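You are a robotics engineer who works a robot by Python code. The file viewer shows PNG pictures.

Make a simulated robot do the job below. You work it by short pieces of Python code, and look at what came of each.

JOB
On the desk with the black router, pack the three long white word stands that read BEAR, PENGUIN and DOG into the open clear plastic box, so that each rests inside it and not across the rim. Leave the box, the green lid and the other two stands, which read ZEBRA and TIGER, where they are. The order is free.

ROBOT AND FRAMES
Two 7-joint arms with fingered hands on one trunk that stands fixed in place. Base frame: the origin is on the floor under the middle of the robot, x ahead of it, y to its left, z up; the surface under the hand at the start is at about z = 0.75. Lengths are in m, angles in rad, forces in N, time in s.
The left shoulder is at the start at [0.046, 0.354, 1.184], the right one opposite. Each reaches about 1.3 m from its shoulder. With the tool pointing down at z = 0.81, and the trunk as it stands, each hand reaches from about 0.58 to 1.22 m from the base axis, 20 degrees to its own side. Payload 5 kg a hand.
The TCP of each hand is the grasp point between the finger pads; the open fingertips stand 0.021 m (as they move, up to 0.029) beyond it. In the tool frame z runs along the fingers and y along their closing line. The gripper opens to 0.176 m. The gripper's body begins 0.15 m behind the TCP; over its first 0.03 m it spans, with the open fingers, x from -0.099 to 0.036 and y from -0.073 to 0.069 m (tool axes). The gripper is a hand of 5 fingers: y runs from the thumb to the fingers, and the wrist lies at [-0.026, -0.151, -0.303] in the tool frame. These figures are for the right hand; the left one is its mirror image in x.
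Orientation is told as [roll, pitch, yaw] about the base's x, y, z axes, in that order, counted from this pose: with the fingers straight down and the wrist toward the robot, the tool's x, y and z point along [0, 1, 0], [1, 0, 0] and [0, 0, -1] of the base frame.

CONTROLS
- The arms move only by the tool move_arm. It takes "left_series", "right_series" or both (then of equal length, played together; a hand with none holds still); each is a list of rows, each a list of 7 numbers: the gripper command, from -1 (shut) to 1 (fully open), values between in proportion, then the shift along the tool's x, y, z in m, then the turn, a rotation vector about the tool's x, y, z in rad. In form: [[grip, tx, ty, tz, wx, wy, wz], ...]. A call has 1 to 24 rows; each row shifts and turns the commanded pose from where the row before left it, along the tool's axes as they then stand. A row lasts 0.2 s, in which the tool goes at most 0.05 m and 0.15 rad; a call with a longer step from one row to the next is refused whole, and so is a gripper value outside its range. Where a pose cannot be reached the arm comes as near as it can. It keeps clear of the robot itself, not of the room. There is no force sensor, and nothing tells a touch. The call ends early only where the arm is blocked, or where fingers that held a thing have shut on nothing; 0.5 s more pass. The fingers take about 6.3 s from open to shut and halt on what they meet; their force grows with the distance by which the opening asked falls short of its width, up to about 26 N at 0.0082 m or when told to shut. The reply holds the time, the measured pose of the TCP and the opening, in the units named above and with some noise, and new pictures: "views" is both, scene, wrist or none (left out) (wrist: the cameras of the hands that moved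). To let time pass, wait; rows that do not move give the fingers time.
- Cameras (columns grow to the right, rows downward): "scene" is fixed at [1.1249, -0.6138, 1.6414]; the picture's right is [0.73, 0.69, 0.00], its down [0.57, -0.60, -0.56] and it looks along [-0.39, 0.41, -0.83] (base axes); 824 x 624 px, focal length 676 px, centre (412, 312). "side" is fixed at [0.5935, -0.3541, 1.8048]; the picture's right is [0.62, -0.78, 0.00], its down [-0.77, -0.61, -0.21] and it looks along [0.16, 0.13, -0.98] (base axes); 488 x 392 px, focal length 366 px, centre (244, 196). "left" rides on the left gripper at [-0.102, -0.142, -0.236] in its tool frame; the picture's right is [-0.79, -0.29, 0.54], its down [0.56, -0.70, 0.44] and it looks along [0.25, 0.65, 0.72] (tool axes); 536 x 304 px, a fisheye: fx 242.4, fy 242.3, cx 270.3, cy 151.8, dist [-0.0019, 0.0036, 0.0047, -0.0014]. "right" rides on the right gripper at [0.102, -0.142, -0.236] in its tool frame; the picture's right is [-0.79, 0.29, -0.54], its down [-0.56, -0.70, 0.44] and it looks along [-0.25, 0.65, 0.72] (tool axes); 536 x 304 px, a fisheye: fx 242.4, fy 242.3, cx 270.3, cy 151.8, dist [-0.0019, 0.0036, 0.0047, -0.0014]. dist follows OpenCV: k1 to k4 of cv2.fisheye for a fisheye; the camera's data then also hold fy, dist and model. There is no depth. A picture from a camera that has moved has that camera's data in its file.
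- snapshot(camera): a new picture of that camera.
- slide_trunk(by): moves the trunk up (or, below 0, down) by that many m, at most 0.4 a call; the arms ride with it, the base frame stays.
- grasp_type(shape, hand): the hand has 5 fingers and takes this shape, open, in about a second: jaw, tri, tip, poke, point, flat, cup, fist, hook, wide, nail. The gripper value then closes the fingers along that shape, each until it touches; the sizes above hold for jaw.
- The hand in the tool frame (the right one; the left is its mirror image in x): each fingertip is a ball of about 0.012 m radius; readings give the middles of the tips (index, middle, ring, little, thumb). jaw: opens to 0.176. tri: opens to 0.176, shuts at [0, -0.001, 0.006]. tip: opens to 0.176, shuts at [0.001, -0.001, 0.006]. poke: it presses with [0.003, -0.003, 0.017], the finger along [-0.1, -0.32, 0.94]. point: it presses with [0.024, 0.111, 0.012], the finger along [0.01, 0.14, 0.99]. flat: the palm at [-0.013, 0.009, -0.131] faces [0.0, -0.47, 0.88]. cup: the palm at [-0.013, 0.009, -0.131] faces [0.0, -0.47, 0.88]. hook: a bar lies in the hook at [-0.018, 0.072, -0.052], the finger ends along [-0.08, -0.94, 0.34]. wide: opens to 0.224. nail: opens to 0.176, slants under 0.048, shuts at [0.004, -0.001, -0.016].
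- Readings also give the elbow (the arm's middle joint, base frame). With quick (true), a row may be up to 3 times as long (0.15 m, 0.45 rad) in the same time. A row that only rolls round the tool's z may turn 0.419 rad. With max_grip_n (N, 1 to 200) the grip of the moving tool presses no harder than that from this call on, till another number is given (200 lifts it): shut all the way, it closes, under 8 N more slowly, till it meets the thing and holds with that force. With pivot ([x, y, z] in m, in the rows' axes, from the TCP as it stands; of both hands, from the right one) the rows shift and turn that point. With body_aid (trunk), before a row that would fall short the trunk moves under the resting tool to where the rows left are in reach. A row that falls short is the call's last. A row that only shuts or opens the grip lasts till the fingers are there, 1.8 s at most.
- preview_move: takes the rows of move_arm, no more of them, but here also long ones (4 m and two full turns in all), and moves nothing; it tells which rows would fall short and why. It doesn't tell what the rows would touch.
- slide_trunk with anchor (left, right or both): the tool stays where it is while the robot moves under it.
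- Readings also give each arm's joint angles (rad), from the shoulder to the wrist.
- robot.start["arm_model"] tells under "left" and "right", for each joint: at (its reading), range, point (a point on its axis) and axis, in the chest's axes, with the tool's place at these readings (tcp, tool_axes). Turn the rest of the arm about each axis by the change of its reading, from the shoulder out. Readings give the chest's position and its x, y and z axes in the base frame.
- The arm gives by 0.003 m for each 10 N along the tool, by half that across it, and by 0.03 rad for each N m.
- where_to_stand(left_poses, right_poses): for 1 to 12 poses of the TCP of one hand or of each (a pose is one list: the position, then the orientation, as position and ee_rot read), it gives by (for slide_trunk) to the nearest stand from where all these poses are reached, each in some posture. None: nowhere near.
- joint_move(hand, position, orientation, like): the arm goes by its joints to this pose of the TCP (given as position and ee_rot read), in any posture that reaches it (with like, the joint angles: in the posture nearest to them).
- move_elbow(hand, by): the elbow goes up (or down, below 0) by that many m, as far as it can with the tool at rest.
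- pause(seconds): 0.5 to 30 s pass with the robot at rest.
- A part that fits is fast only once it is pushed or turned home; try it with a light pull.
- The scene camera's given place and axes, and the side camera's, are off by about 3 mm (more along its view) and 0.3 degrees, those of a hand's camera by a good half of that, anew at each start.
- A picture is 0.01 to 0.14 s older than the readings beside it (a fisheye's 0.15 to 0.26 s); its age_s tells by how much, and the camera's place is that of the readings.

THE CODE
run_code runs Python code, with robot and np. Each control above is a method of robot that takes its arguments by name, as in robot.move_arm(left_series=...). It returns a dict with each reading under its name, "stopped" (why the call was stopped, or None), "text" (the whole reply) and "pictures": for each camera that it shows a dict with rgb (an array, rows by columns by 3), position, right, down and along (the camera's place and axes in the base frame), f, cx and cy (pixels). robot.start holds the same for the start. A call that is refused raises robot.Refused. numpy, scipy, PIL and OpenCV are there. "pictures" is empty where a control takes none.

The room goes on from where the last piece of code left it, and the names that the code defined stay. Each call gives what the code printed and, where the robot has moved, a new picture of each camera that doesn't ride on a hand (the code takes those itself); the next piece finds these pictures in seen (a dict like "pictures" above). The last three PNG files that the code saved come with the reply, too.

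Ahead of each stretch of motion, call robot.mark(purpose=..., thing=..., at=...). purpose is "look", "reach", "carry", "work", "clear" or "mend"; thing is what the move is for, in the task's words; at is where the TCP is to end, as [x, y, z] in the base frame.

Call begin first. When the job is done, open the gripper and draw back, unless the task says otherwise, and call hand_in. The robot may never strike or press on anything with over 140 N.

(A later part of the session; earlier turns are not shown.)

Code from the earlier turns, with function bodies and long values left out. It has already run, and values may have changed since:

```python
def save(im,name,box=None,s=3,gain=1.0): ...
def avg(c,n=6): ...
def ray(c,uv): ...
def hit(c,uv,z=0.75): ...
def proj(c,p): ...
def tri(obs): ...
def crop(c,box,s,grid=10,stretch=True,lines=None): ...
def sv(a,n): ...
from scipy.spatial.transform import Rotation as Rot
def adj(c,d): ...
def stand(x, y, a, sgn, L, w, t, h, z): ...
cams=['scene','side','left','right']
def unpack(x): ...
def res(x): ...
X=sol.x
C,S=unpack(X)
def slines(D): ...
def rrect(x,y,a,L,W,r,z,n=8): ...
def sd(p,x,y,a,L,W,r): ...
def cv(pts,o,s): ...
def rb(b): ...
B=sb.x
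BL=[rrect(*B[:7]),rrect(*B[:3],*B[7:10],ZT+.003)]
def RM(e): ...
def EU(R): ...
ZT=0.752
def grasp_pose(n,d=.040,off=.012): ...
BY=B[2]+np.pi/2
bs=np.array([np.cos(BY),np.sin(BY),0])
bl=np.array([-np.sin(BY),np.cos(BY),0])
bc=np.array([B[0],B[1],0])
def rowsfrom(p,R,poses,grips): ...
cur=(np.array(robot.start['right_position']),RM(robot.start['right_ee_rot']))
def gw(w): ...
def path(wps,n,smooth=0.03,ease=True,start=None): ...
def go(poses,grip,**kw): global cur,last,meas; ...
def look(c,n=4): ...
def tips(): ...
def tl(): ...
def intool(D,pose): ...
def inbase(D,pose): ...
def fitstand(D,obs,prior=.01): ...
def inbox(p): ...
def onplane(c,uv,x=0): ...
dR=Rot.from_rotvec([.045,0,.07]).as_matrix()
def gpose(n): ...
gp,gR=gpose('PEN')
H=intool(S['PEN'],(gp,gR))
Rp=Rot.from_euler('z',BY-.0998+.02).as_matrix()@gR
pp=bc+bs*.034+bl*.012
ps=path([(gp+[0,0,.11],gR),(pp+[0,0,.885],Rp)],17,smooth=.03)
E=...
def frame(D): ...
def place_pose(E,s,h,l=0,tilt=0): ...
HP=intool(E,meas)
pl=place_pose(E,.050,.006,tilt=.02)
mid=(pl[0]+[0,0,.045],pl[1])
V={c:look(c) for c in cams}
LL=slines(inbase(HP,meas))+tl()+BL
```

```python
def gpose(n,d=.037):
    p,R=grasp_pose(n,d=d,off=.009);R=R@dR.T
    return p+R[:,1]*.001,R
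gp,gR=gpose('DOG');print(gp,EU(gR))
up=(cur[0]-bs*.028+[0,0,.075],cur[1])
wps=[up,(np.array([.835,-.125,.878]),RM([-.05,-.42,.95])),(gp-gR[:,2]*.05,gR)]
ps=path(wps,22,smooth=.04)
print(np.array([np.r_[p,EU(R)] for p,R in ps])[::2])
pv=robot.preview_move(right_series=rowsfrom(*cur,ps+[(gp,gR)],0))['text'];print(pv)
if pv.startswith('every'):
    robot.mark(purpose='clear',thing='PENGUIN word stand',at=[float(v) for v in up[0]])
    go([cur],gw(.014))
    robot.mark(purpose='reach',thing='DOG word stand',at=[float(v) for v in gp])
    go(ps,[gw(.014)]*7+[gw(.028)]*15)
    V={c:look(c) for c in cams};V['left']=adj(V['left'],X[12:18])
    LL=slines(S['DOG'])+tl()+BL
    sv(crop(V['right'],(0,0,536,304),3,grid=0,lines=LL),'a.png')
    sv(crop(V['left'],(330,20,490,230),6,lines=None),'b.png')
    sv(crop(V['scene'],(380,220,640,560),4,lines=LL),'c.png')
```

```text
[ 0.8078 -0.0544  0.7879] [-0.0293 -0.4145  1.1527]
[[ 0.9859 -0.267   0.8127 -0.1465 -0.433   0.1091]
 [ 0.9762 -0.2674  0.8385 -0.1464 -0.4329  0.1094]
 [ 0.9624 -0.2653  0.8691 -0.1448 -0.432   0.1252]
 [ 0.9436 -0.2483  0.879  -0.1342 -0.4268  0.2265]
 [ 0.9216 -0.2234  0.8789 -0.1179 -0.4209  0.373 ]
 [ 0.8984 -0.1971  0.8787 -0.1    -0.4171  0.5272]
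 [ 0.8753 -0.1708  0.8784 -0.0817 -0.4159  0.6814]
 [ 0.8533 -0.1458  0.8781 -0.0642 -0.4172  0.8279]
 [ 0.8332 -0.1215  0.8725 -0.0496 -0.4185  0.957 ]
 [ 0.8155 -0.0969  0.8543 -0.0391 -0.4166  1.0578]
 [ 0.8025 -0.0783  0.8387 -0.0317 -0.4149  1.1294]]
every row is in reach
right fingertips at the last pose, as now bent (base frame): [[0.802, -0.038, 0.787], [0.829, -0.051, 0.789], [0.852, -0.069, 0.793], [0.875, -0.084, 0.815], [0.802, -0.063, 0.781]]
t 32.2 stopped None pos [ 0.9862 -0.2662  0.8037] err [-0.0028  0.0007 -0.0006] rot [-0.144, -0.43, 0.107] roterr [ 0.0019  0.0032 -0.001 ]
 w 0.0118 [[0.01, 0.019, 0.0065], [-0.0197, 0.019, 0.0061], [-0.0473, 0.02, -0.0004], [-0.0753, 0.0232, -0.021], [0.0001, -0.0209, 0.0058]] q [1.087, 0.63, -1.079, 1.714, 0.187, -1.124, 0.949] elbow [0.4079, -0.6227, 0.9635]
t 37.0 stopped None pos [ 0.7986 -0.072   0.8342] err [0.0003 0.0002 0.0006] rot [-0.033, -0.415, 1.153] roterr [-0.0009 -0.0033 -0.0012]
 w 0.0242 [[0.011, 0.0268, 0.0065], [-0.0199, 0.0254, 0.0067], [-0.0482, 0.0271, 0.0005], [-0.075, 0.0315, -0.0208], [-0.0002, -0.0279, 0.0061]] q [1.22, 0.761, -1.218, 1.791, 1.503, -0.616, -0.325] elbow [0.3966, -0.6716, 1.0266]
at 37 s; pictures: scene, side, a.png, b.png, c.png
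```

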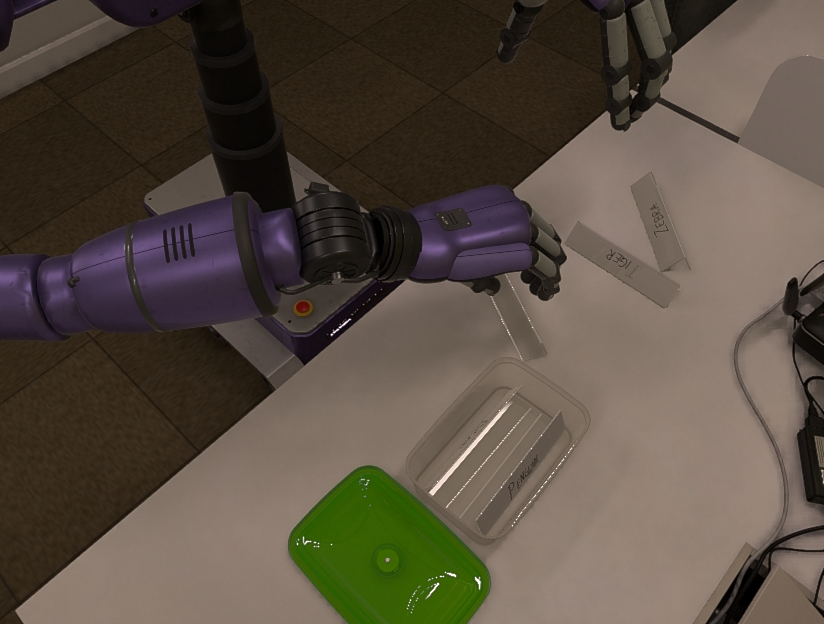

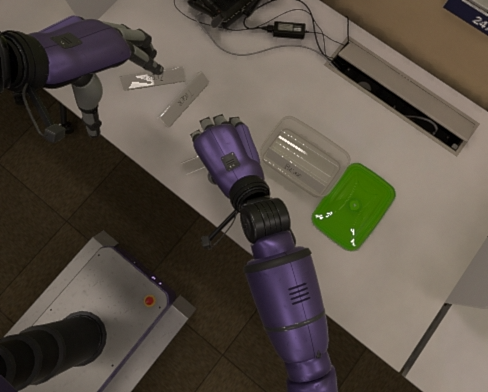

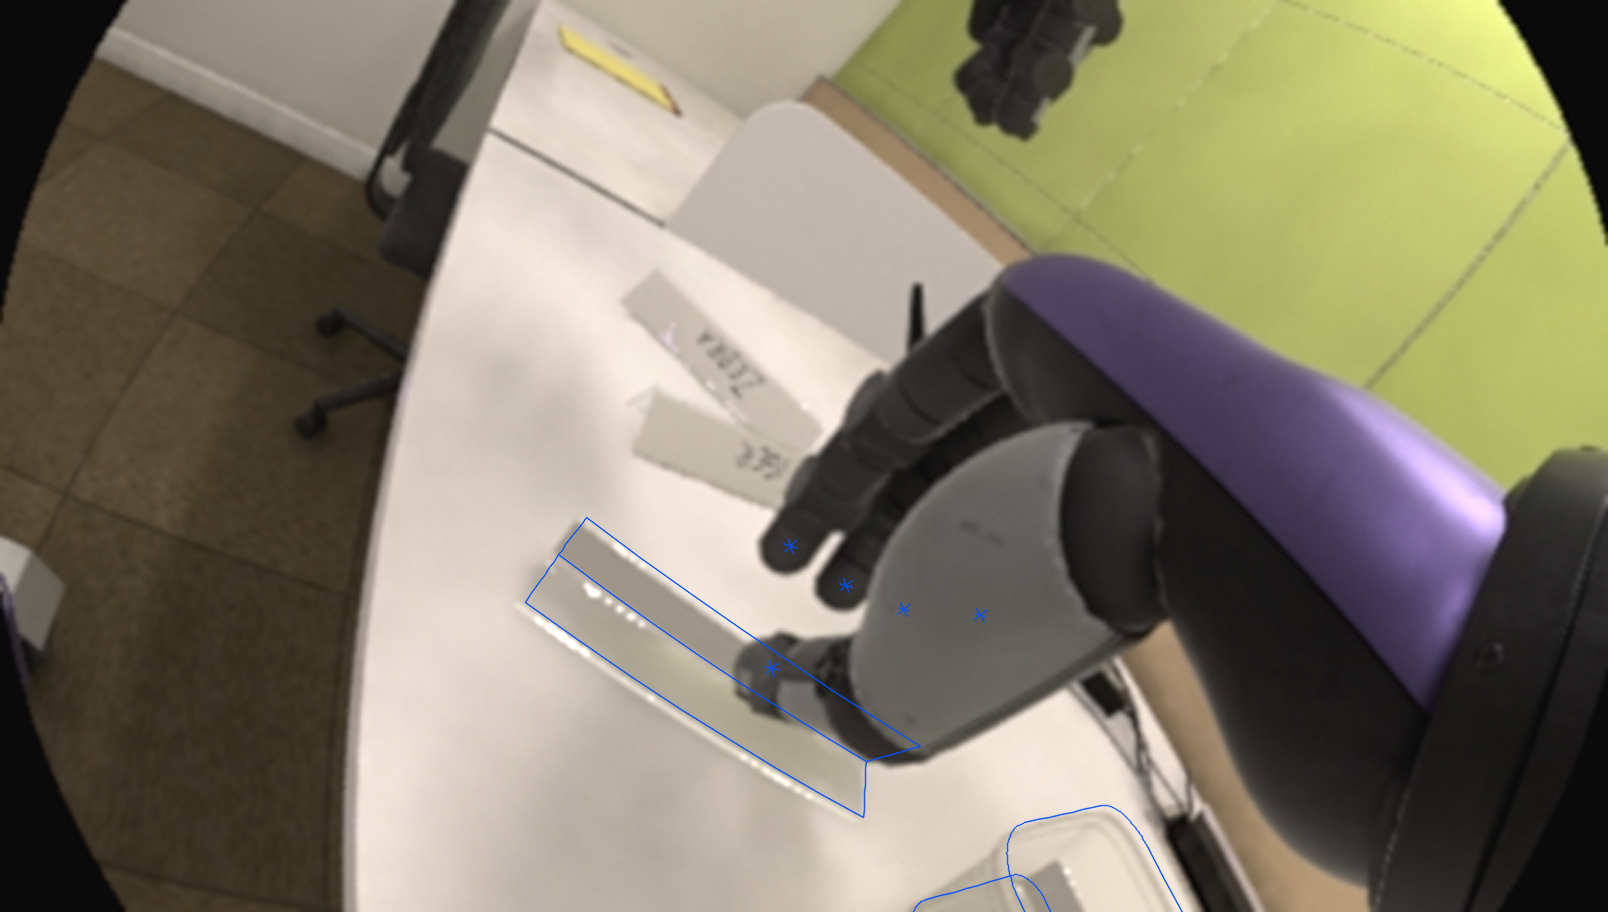

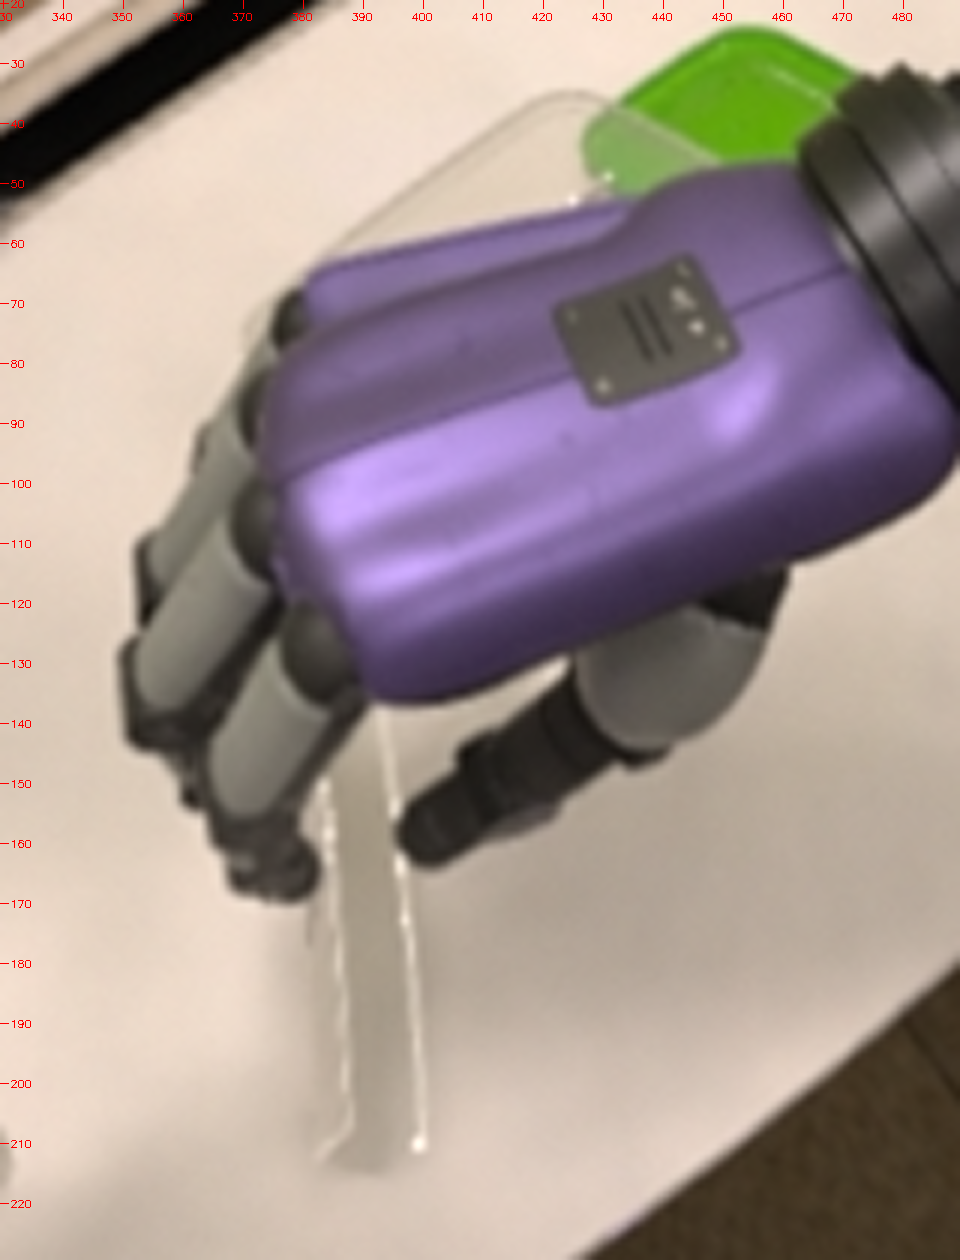

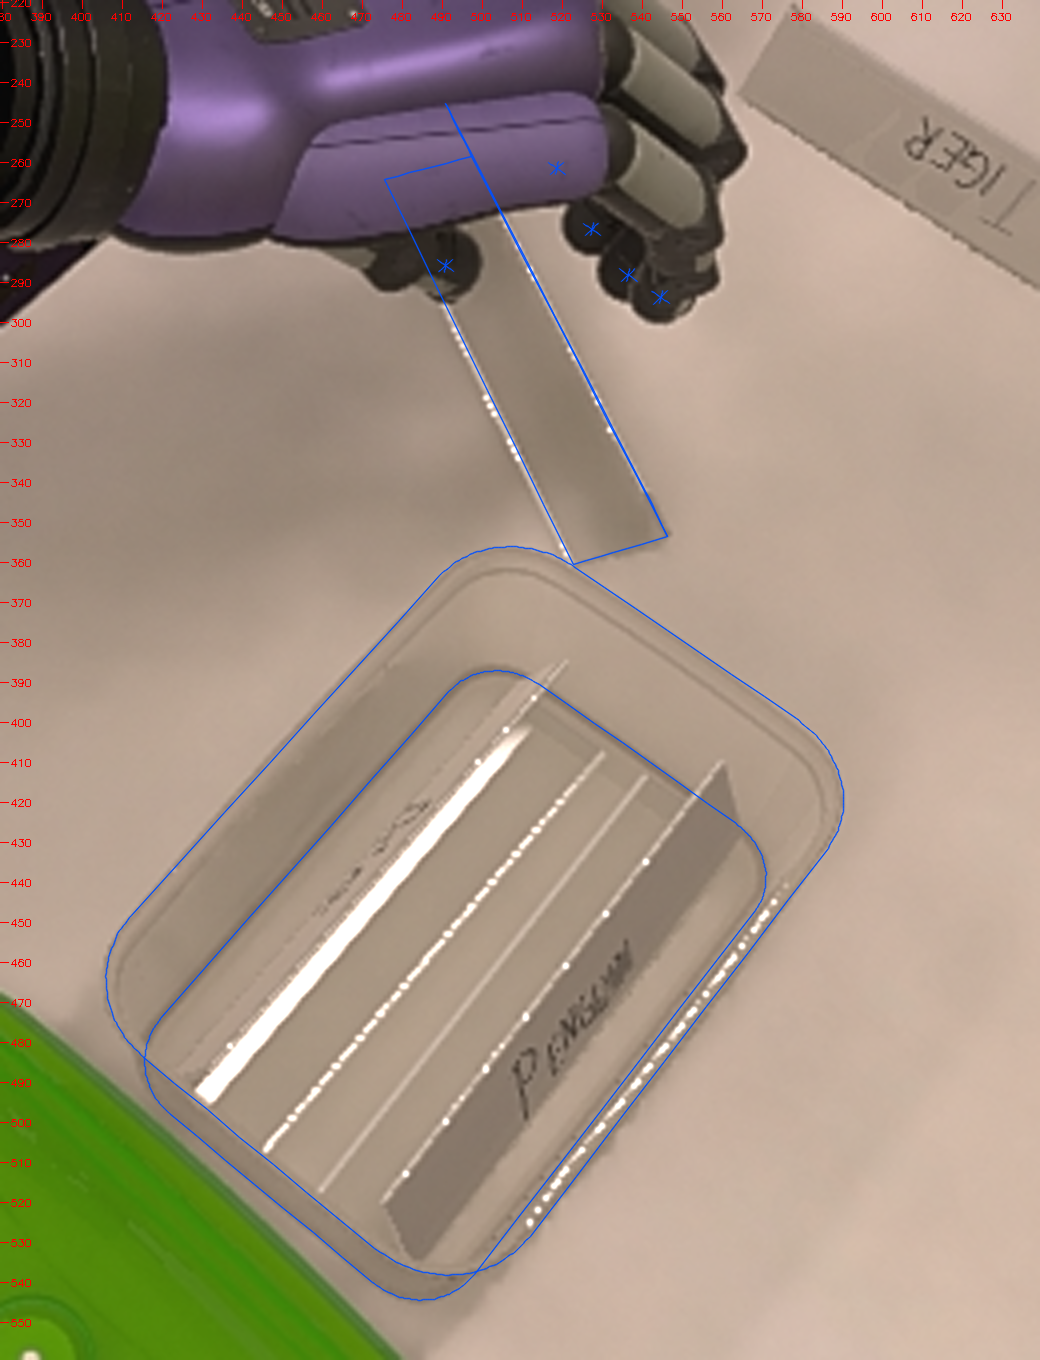

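```python
print('PEN now',[inbox(hit(V['scene'],uv,ZT+h)) for uv,h in [((560,409.5),.046),((475,519.5),.046),((541.3,413),.005),((459.3,517),.005)]])
ps=path([(gp,gR)],6)
go(ps+[ps[-1]]*3,[gw(w) for w in np.linspace(.028,.020,6)]+[-1,-1,-1])
V={c:look(c) for c in ['right','left']};V['left']=adj(V['left'],X[12:18])
sv(crop(V['right'],(150,100,350,280),6,grid=0,lines=slines(S['DOG'])+tl()),'a.png')
sv(crop(V['left'],(340,100,460,230),8,grid=0,lines=slines(S['DOG'])+tl()),'c.png')
```

```text
PEN now [array([0.0314, 0.101 , 0.046 ]), array([ 0.0348, -0.0947,  0.046 ]), array([0.0083, 0.1004, 0.005 ]), array([ 0.0116, -0.0935,  0.005 ])]
t 40.0 stopped None pos [ 0.8073 -0.0559  0.7892] err [-0.0005 -0.0015  0.0013] rot [-0.03, -0.417, 1.152] roterr [ 0.002  -0.0016 -0.001 ]
 w 0.0 [[0.0113, 0.0141, 0.0071], [-0.0189, 0.0105, 0.006], [-0.0478, 0.0067, 0.0013], [-0.0749, 0.0104, -0.0205], [-0.0001, -0.0122, 0.0047]] q [1.185, 0.712, -1.244, 1.728, 1.489, -0.572, -0.365] elbow [0.4063, -0.6528, 1.0054]
at 40 s; pictures: scene, side, a.png, c.png
```

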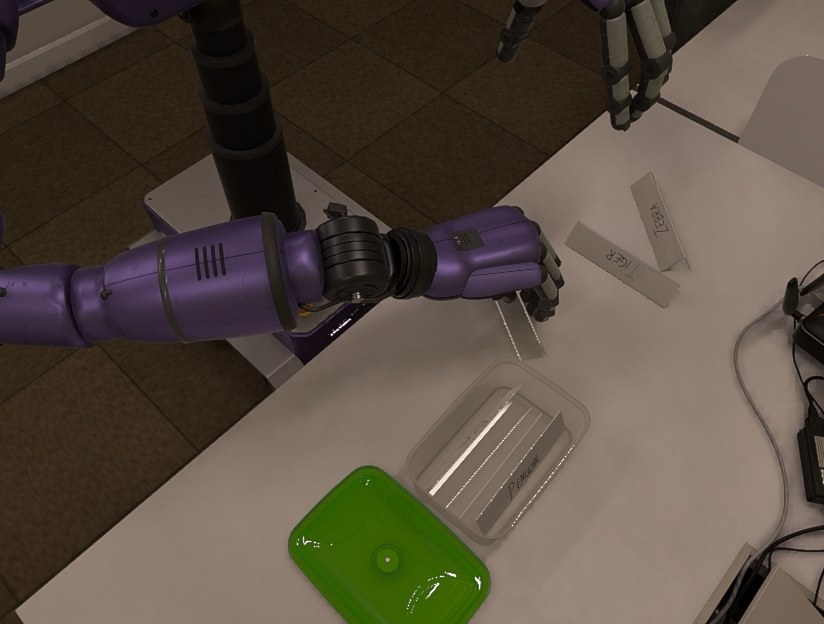

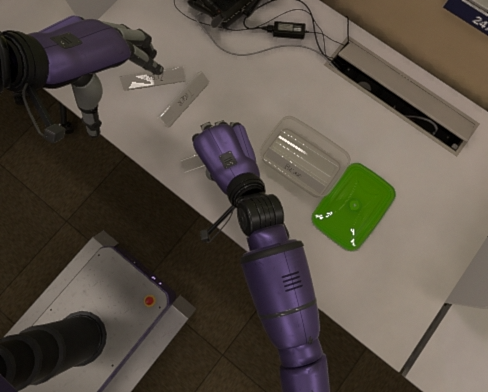

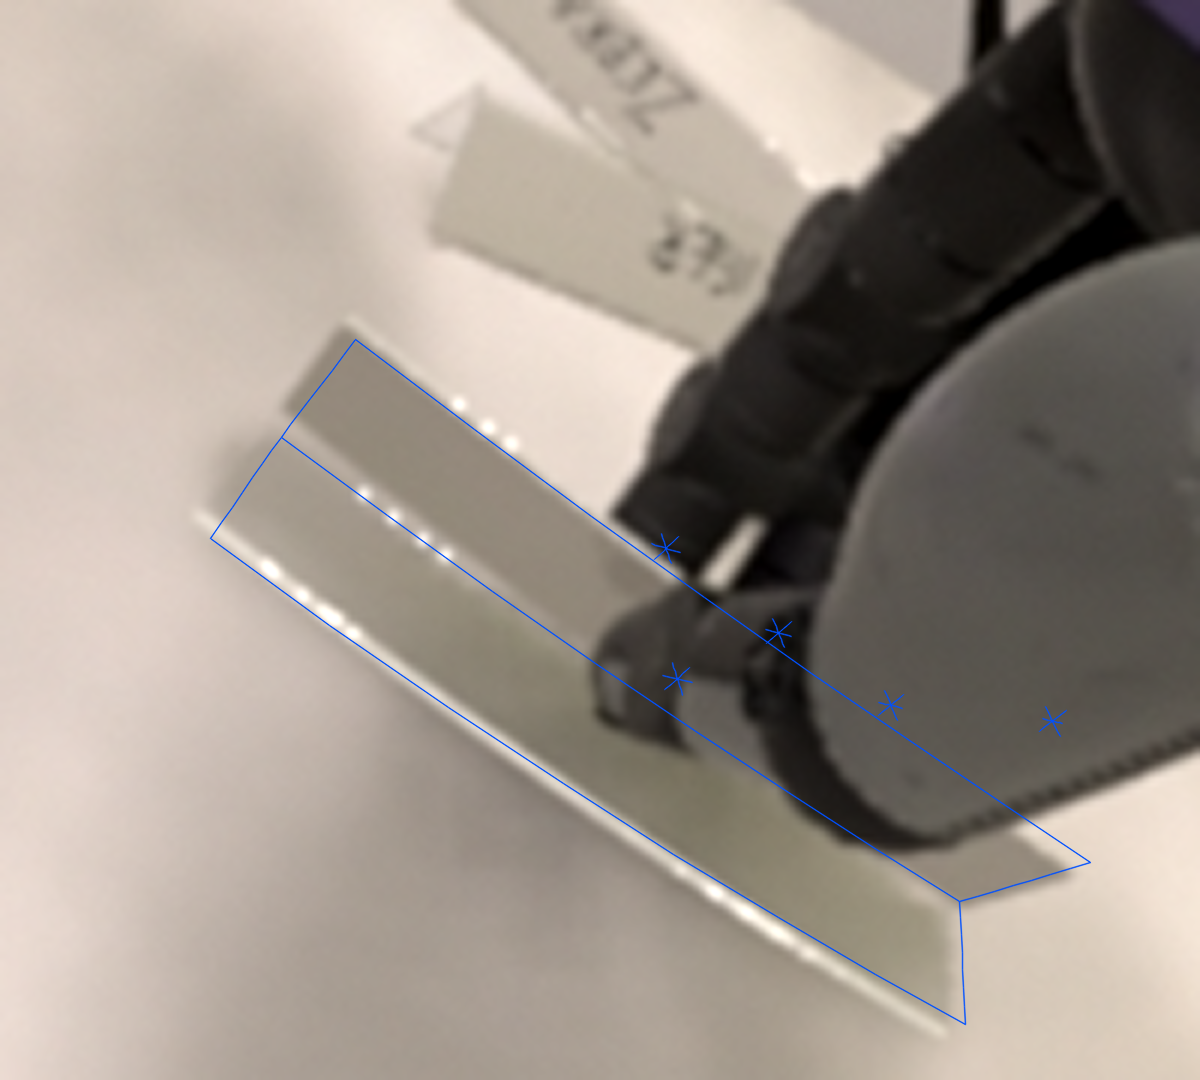

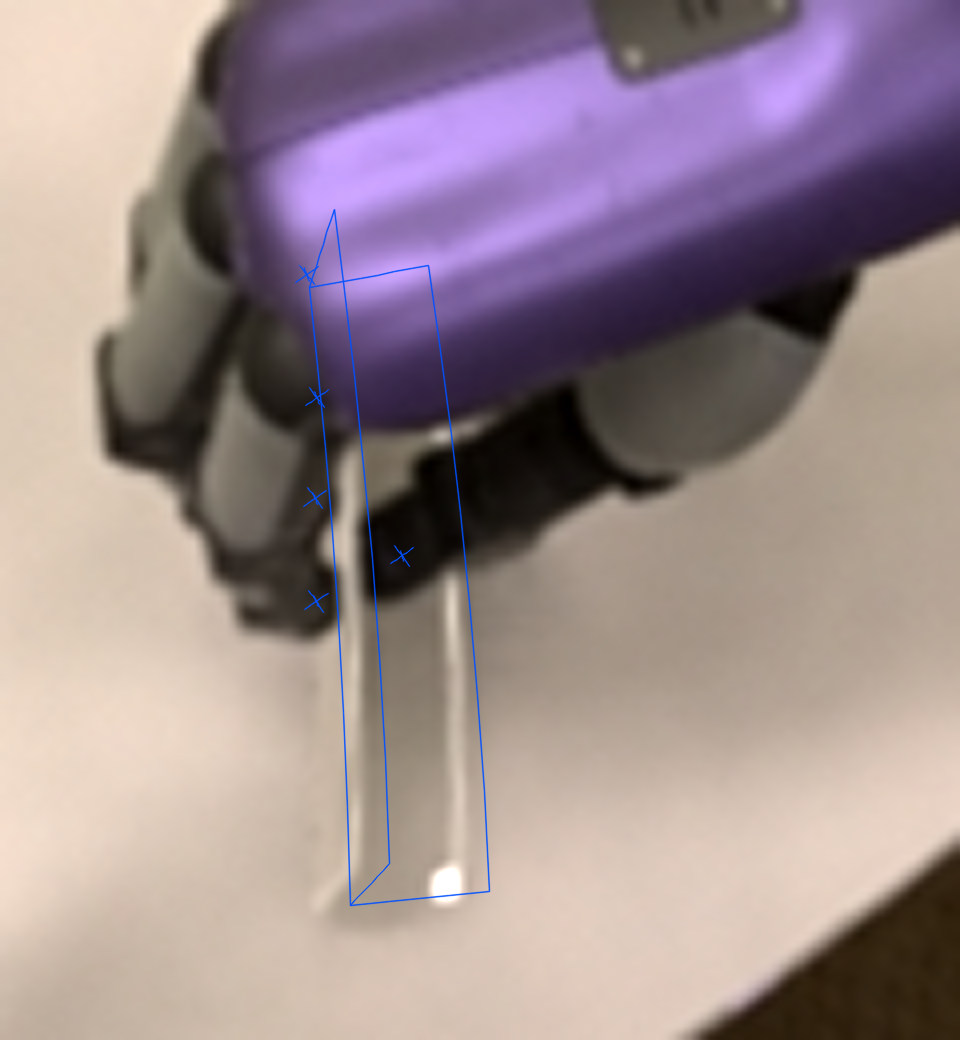

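```python
H=intool(S['DOG'],(gp,gR))
Rp=RM([-.03,-.27,BY+.09])
pp=bc+bs*.008+bl*.009
robot.mark(purpose='carry',thing='DOG word stand',at=[float(v) for v in pp+[0,0,.803]])
ps=path([(gp+[0,0,.118],gR),(pp+[0,0,.895],Rp)],20,smooth=.04)
go(ps,-1)
V={c:look(c) for c in cams};V['left']=adj(V['left'],X[12:18])
LL=slines(inbase(H,meas))+tl()+BL
sv(crop(V['right'],(150,110,370,304),5,lines=LL),'a.png')
sv(crop(V['left'],(350,0,490,130),8,lines=LL),'b.png')
sv(crop(V['scene'],(380,320,620,560),5,lines=LL),'c.png')
```

```text
t 44.6 stopped None pos [ 0.9653 -0.2733  0.8956] err [-0.0016 -0.0012  0.0006] rot [-0.028, -0.269, 0.141] roterr [0.0018 0.0013 0.0036]
 w 0.0 [[0.0105, 0.0126, 0.0076], [-0.0183, 0.0118, 0.0063], [-0.0478, 0.0078, 0.0004], [-0.0749, 0.0104, -0.0205], [-0.0001, -0.0122, 0.0047]] q [1.358, 0.73, -1.185, 1.719, 0.663, -1.134, 0.867] elbow [0.4243, -0.6659, 1.0741]
at 45 s; pictures: scene, side, a.png, b.png, c.png
```

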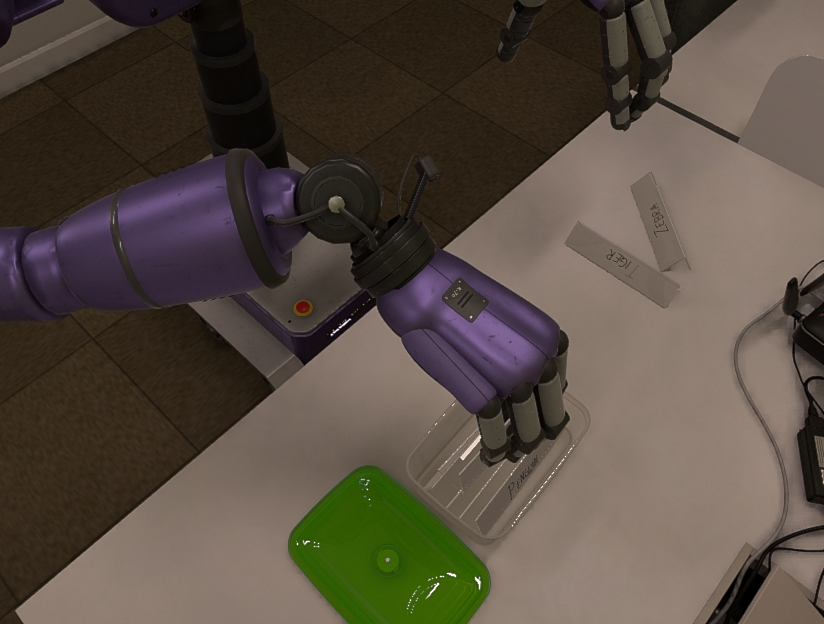

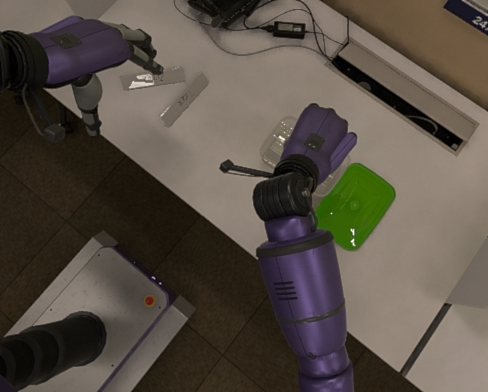

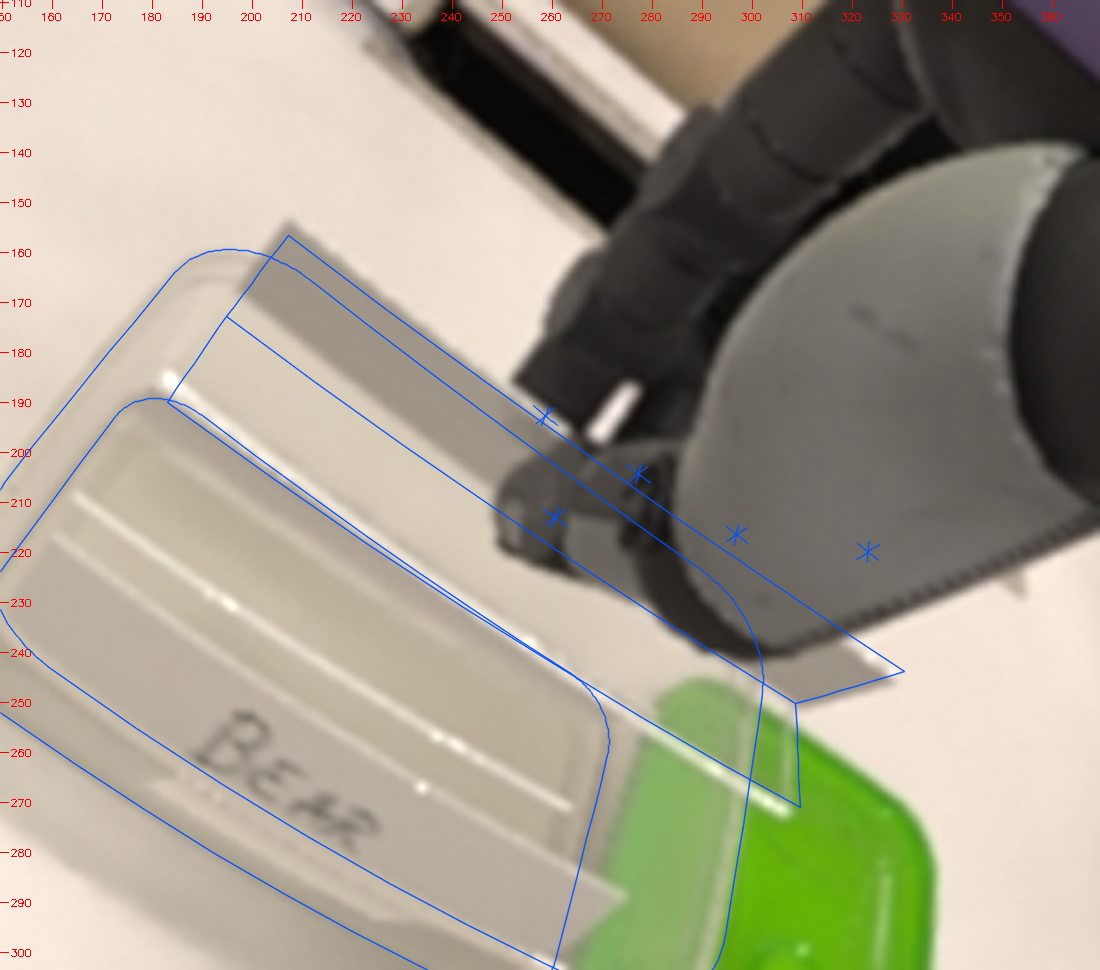

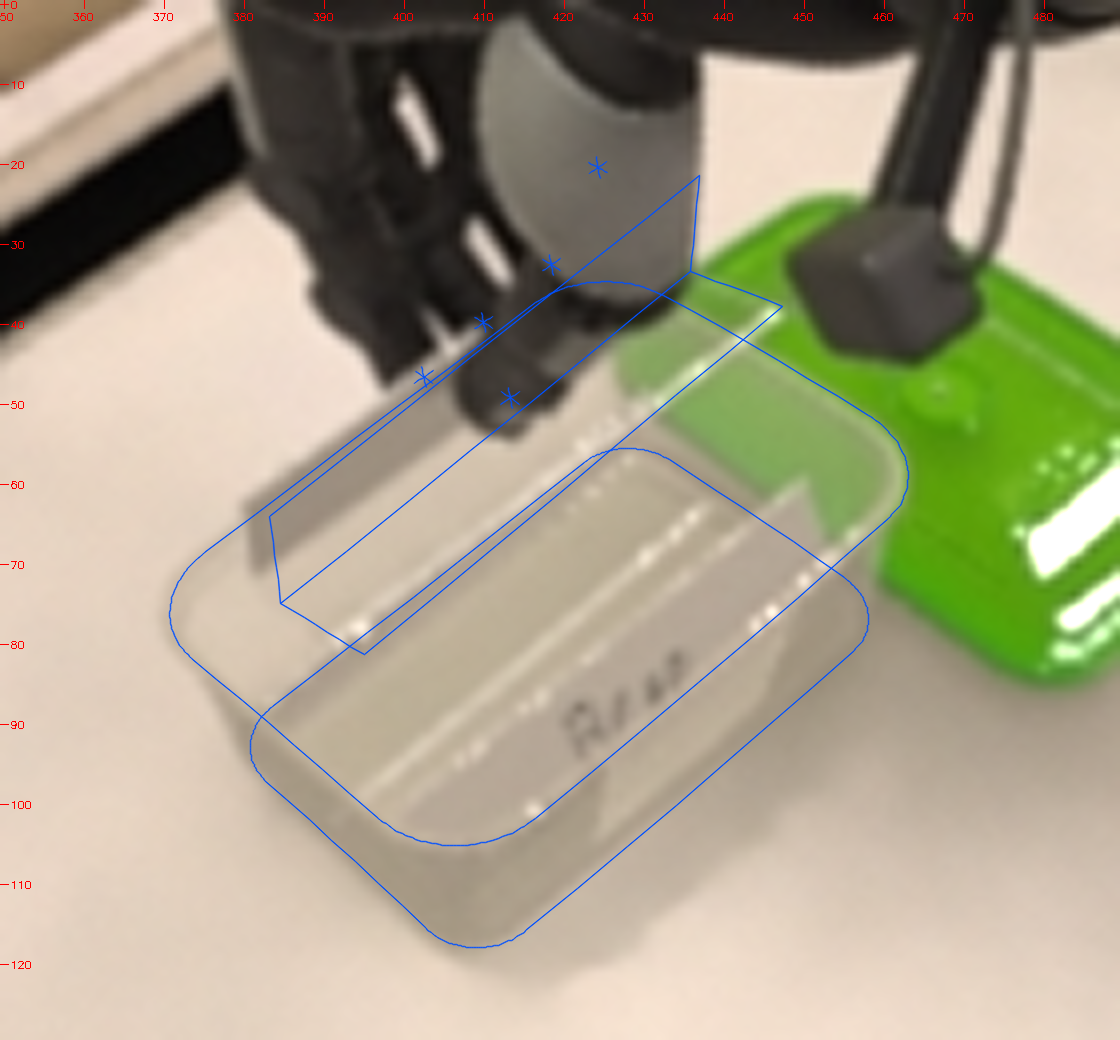

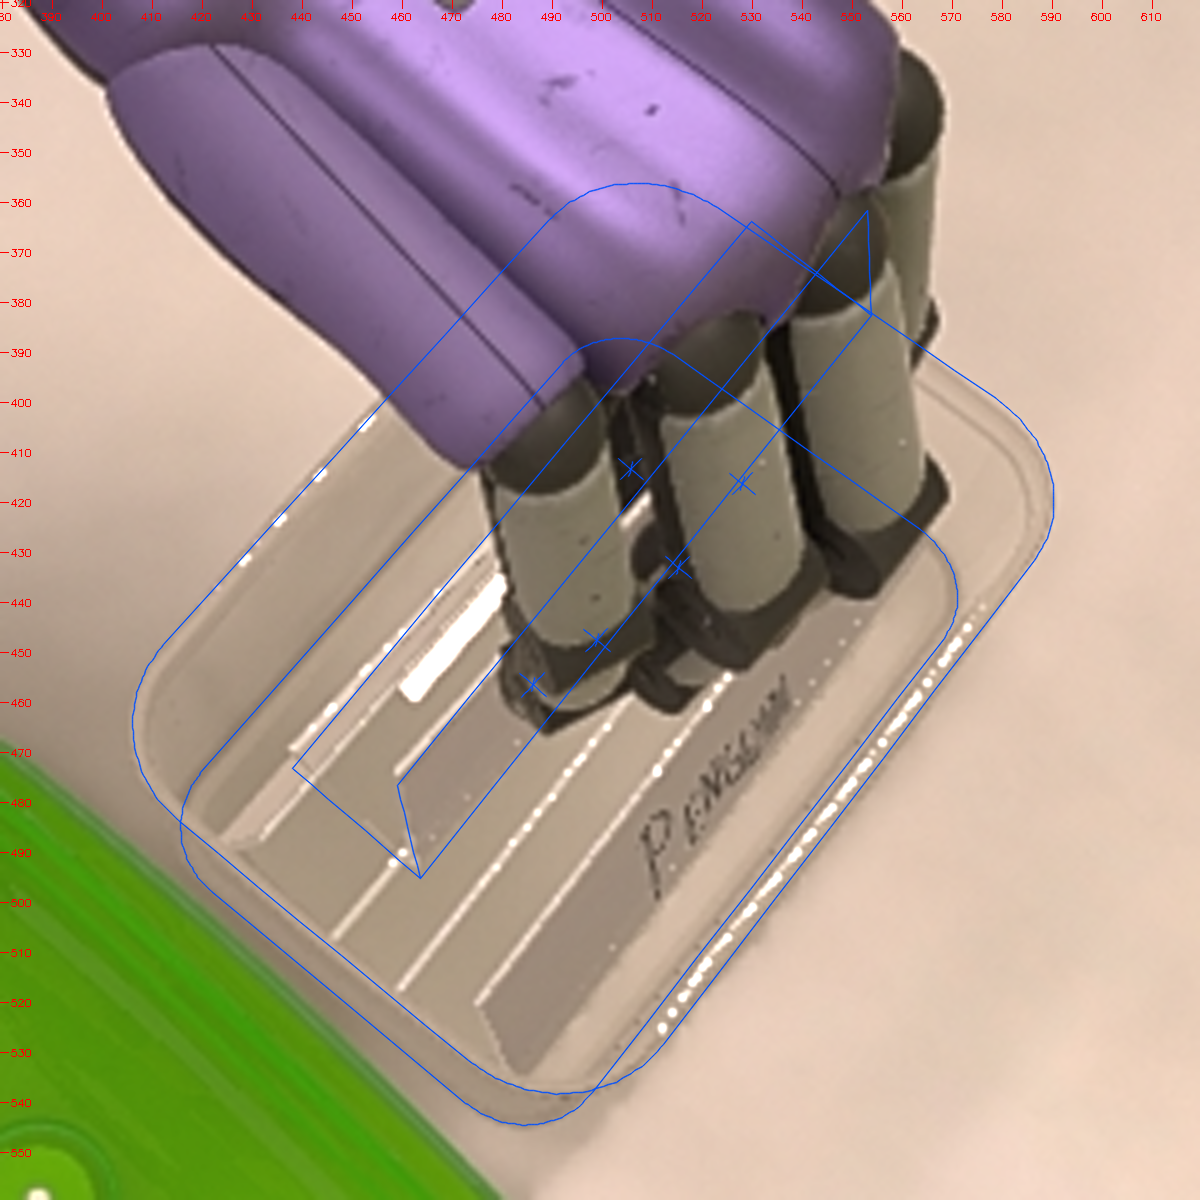

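```python
E=fitstand(inbase(H,meas),{'scene':dict(A1=(463,492),T1=(458.5,474.3),F1=(437.7,469.5)),'left':dict(T0=(379.5,62),A0=(381,72.5),F0=(392,79.5),F1=(447.5,38)),'right':dict(T0=(207.5,153),F0=(182.5,185),A0=(195.5,168.5),T1=(329.5,245.5),F1=(308,272.3),A1=(308,252))},prior=.02)
for k in E: print(k,inbox(E[k]),intool(E,meas)[k])
print('tcp',inbox(meas[0]))
HD=intool(E,meas)
pl=place_pose(E,.0125,.010,l=.001,tilt=.2)
print(inbox(pl[0]),EU(pl[1]))
for k,v in inbase(HD,pl).items(): print(k,inbox(v))
for t in last['right_fingertips']+[[0,-.027,.005],[0,-.035,-.012],[0,-.043,-.03],[0,-.057,-.05],[0,-.075,-.09]]: print(t,inbox(pl[0]+pl[1]@np.array(t)))
```

```text
[ 0.001   0.0023  0.0008  0.0068  0.0047 -0.041 ] [-0.6  0.3 -0.5 -0.6 -0.  -0.1  1.4  1.   1.6  1.4  0.4  1.  -0.2  0.7  0.8 -0.7  0.6 -0.4  0.3  0.5 -0.  -0.9 -0.3 -0.7 -0.4 -0.9  0.   0.1  0.
  0.   0.  -0.1]
A0 [0.0169 0.0979 0.1088] [0.0897 0.0089 0.0361]
F0 [-0.0217  0.0989  0.1151] [ 0.0938 -0.0264  0.0197]
T0 [0.0073 0.0983 0.1517] [ 0.0897  0.0111 -0.0079]
A1 [ 0.0124 -0.0972  0.1093] [-0.1043 -0.0127  0.035 ]
F1 [-0.0263 -0.0963  0.1157] [-0.1002 -0.0481  0.0185]
T1 [ 0.0028 -0.0969  0.1523] [-0.1043 -0.0106 -0.009 ]
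tcp [0.0064 0.0079 0.1436]
[0.0058 0.0082 0.046 ] [-0.0191 -0.2193  0.1619]
A0 [0.0125 0.0986 0.011 ]
F0 [-0.0258  0.0986  0.0193]
T0 [0.005  0.0986 0.0544]
A1 [ 0.0125 -0.0966  0.011 ]
F1 [-0.0258 -0.0966  0.0193]
T1 [ 0.005  -0.0966  0.0544]
[0.0105, 0.0126, 0.0076] [0.0185 0.0201 0.0411]
[-0.0183, 0.0118, 0.0063] [ 0.0206 -0.0086  0.0427]
[-0.0478, 0.0078, 0.0004] [ 0.0187 -0.0384  0.0482]
[-0.0749, 0.0104, -0.0205] [ 0.0196 -0.0651  0.0696]
[-0.0001, -0.0122, 0.0047] [-0.005   0.0068  0.0387]
[0, -0.027, 0.005] [-0.0193  0.0053  0.0352]
[0, -0.035, -0.012] [-0.0308  0.0043  0.0501]
[0, -0.043, -0.03] [-0.0425  0.0033  0.0659]
[0, -0.057, -0.05] [-0.0604  0.0016  0.0824]
[0, -0.075, -0.09] [-0.0866 -0.0006  0.1175]
at 45 s; pictures: none, as the robot has not moved
```

```python
pl=place_pose(E,.009,.011,l=.001,tilt=.23)
mid=(pl[0]+bs*.005+[0,0,.03],pl[1])
robot.mark(purpose='carry',thing='DOG word stand',at=[float(v) for v in pl[0]])
go(path([mid,pl],11,smooth=.02),-1)
V={c:look(c) for c in cams};V['left']=adj(V['left'],X[12:18])
print(inbox(meas[0]))
LL=slines(inbase(HD,meas))+tl()+BL
sv(crop(V['right'],(150,110,370,304),5,lines=LL),'a.png')
sv(crop(V['left'],(350,0,490,130),8,lines=LL),'b.png')
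sv(crop(V['scene'],(380,320,620,560),5,lines=LL),'c.png')
```

```text
t 47.2 stopped None pos [ 0.9604 -0.2737  0.8   ] err [-0.0018 -0.0006  0.0009] rot [-0.014, -0.19, 0.158] roterr [ 0.0017 -0.0003 -0.0029]
 w 0.0 [[0.0105, 0.0126, 0.0076], [-0.0183, 0.0118, 0.0063], [-0.0478, 0.0078, 0.0004], [-0.0749, 0.0104, -0.0205], [-0.0001, -0.0122, 0.0047]] q [1.281, 0.714, -1.218, 1.646, 0.677, -1.056, 0.836] elbow [0.4192, -0.6548, 1.0406]
[0.0015 0.0077 0.048 ]
at 47 s; pictures: scene, side, a.png, b.png, c.png
```

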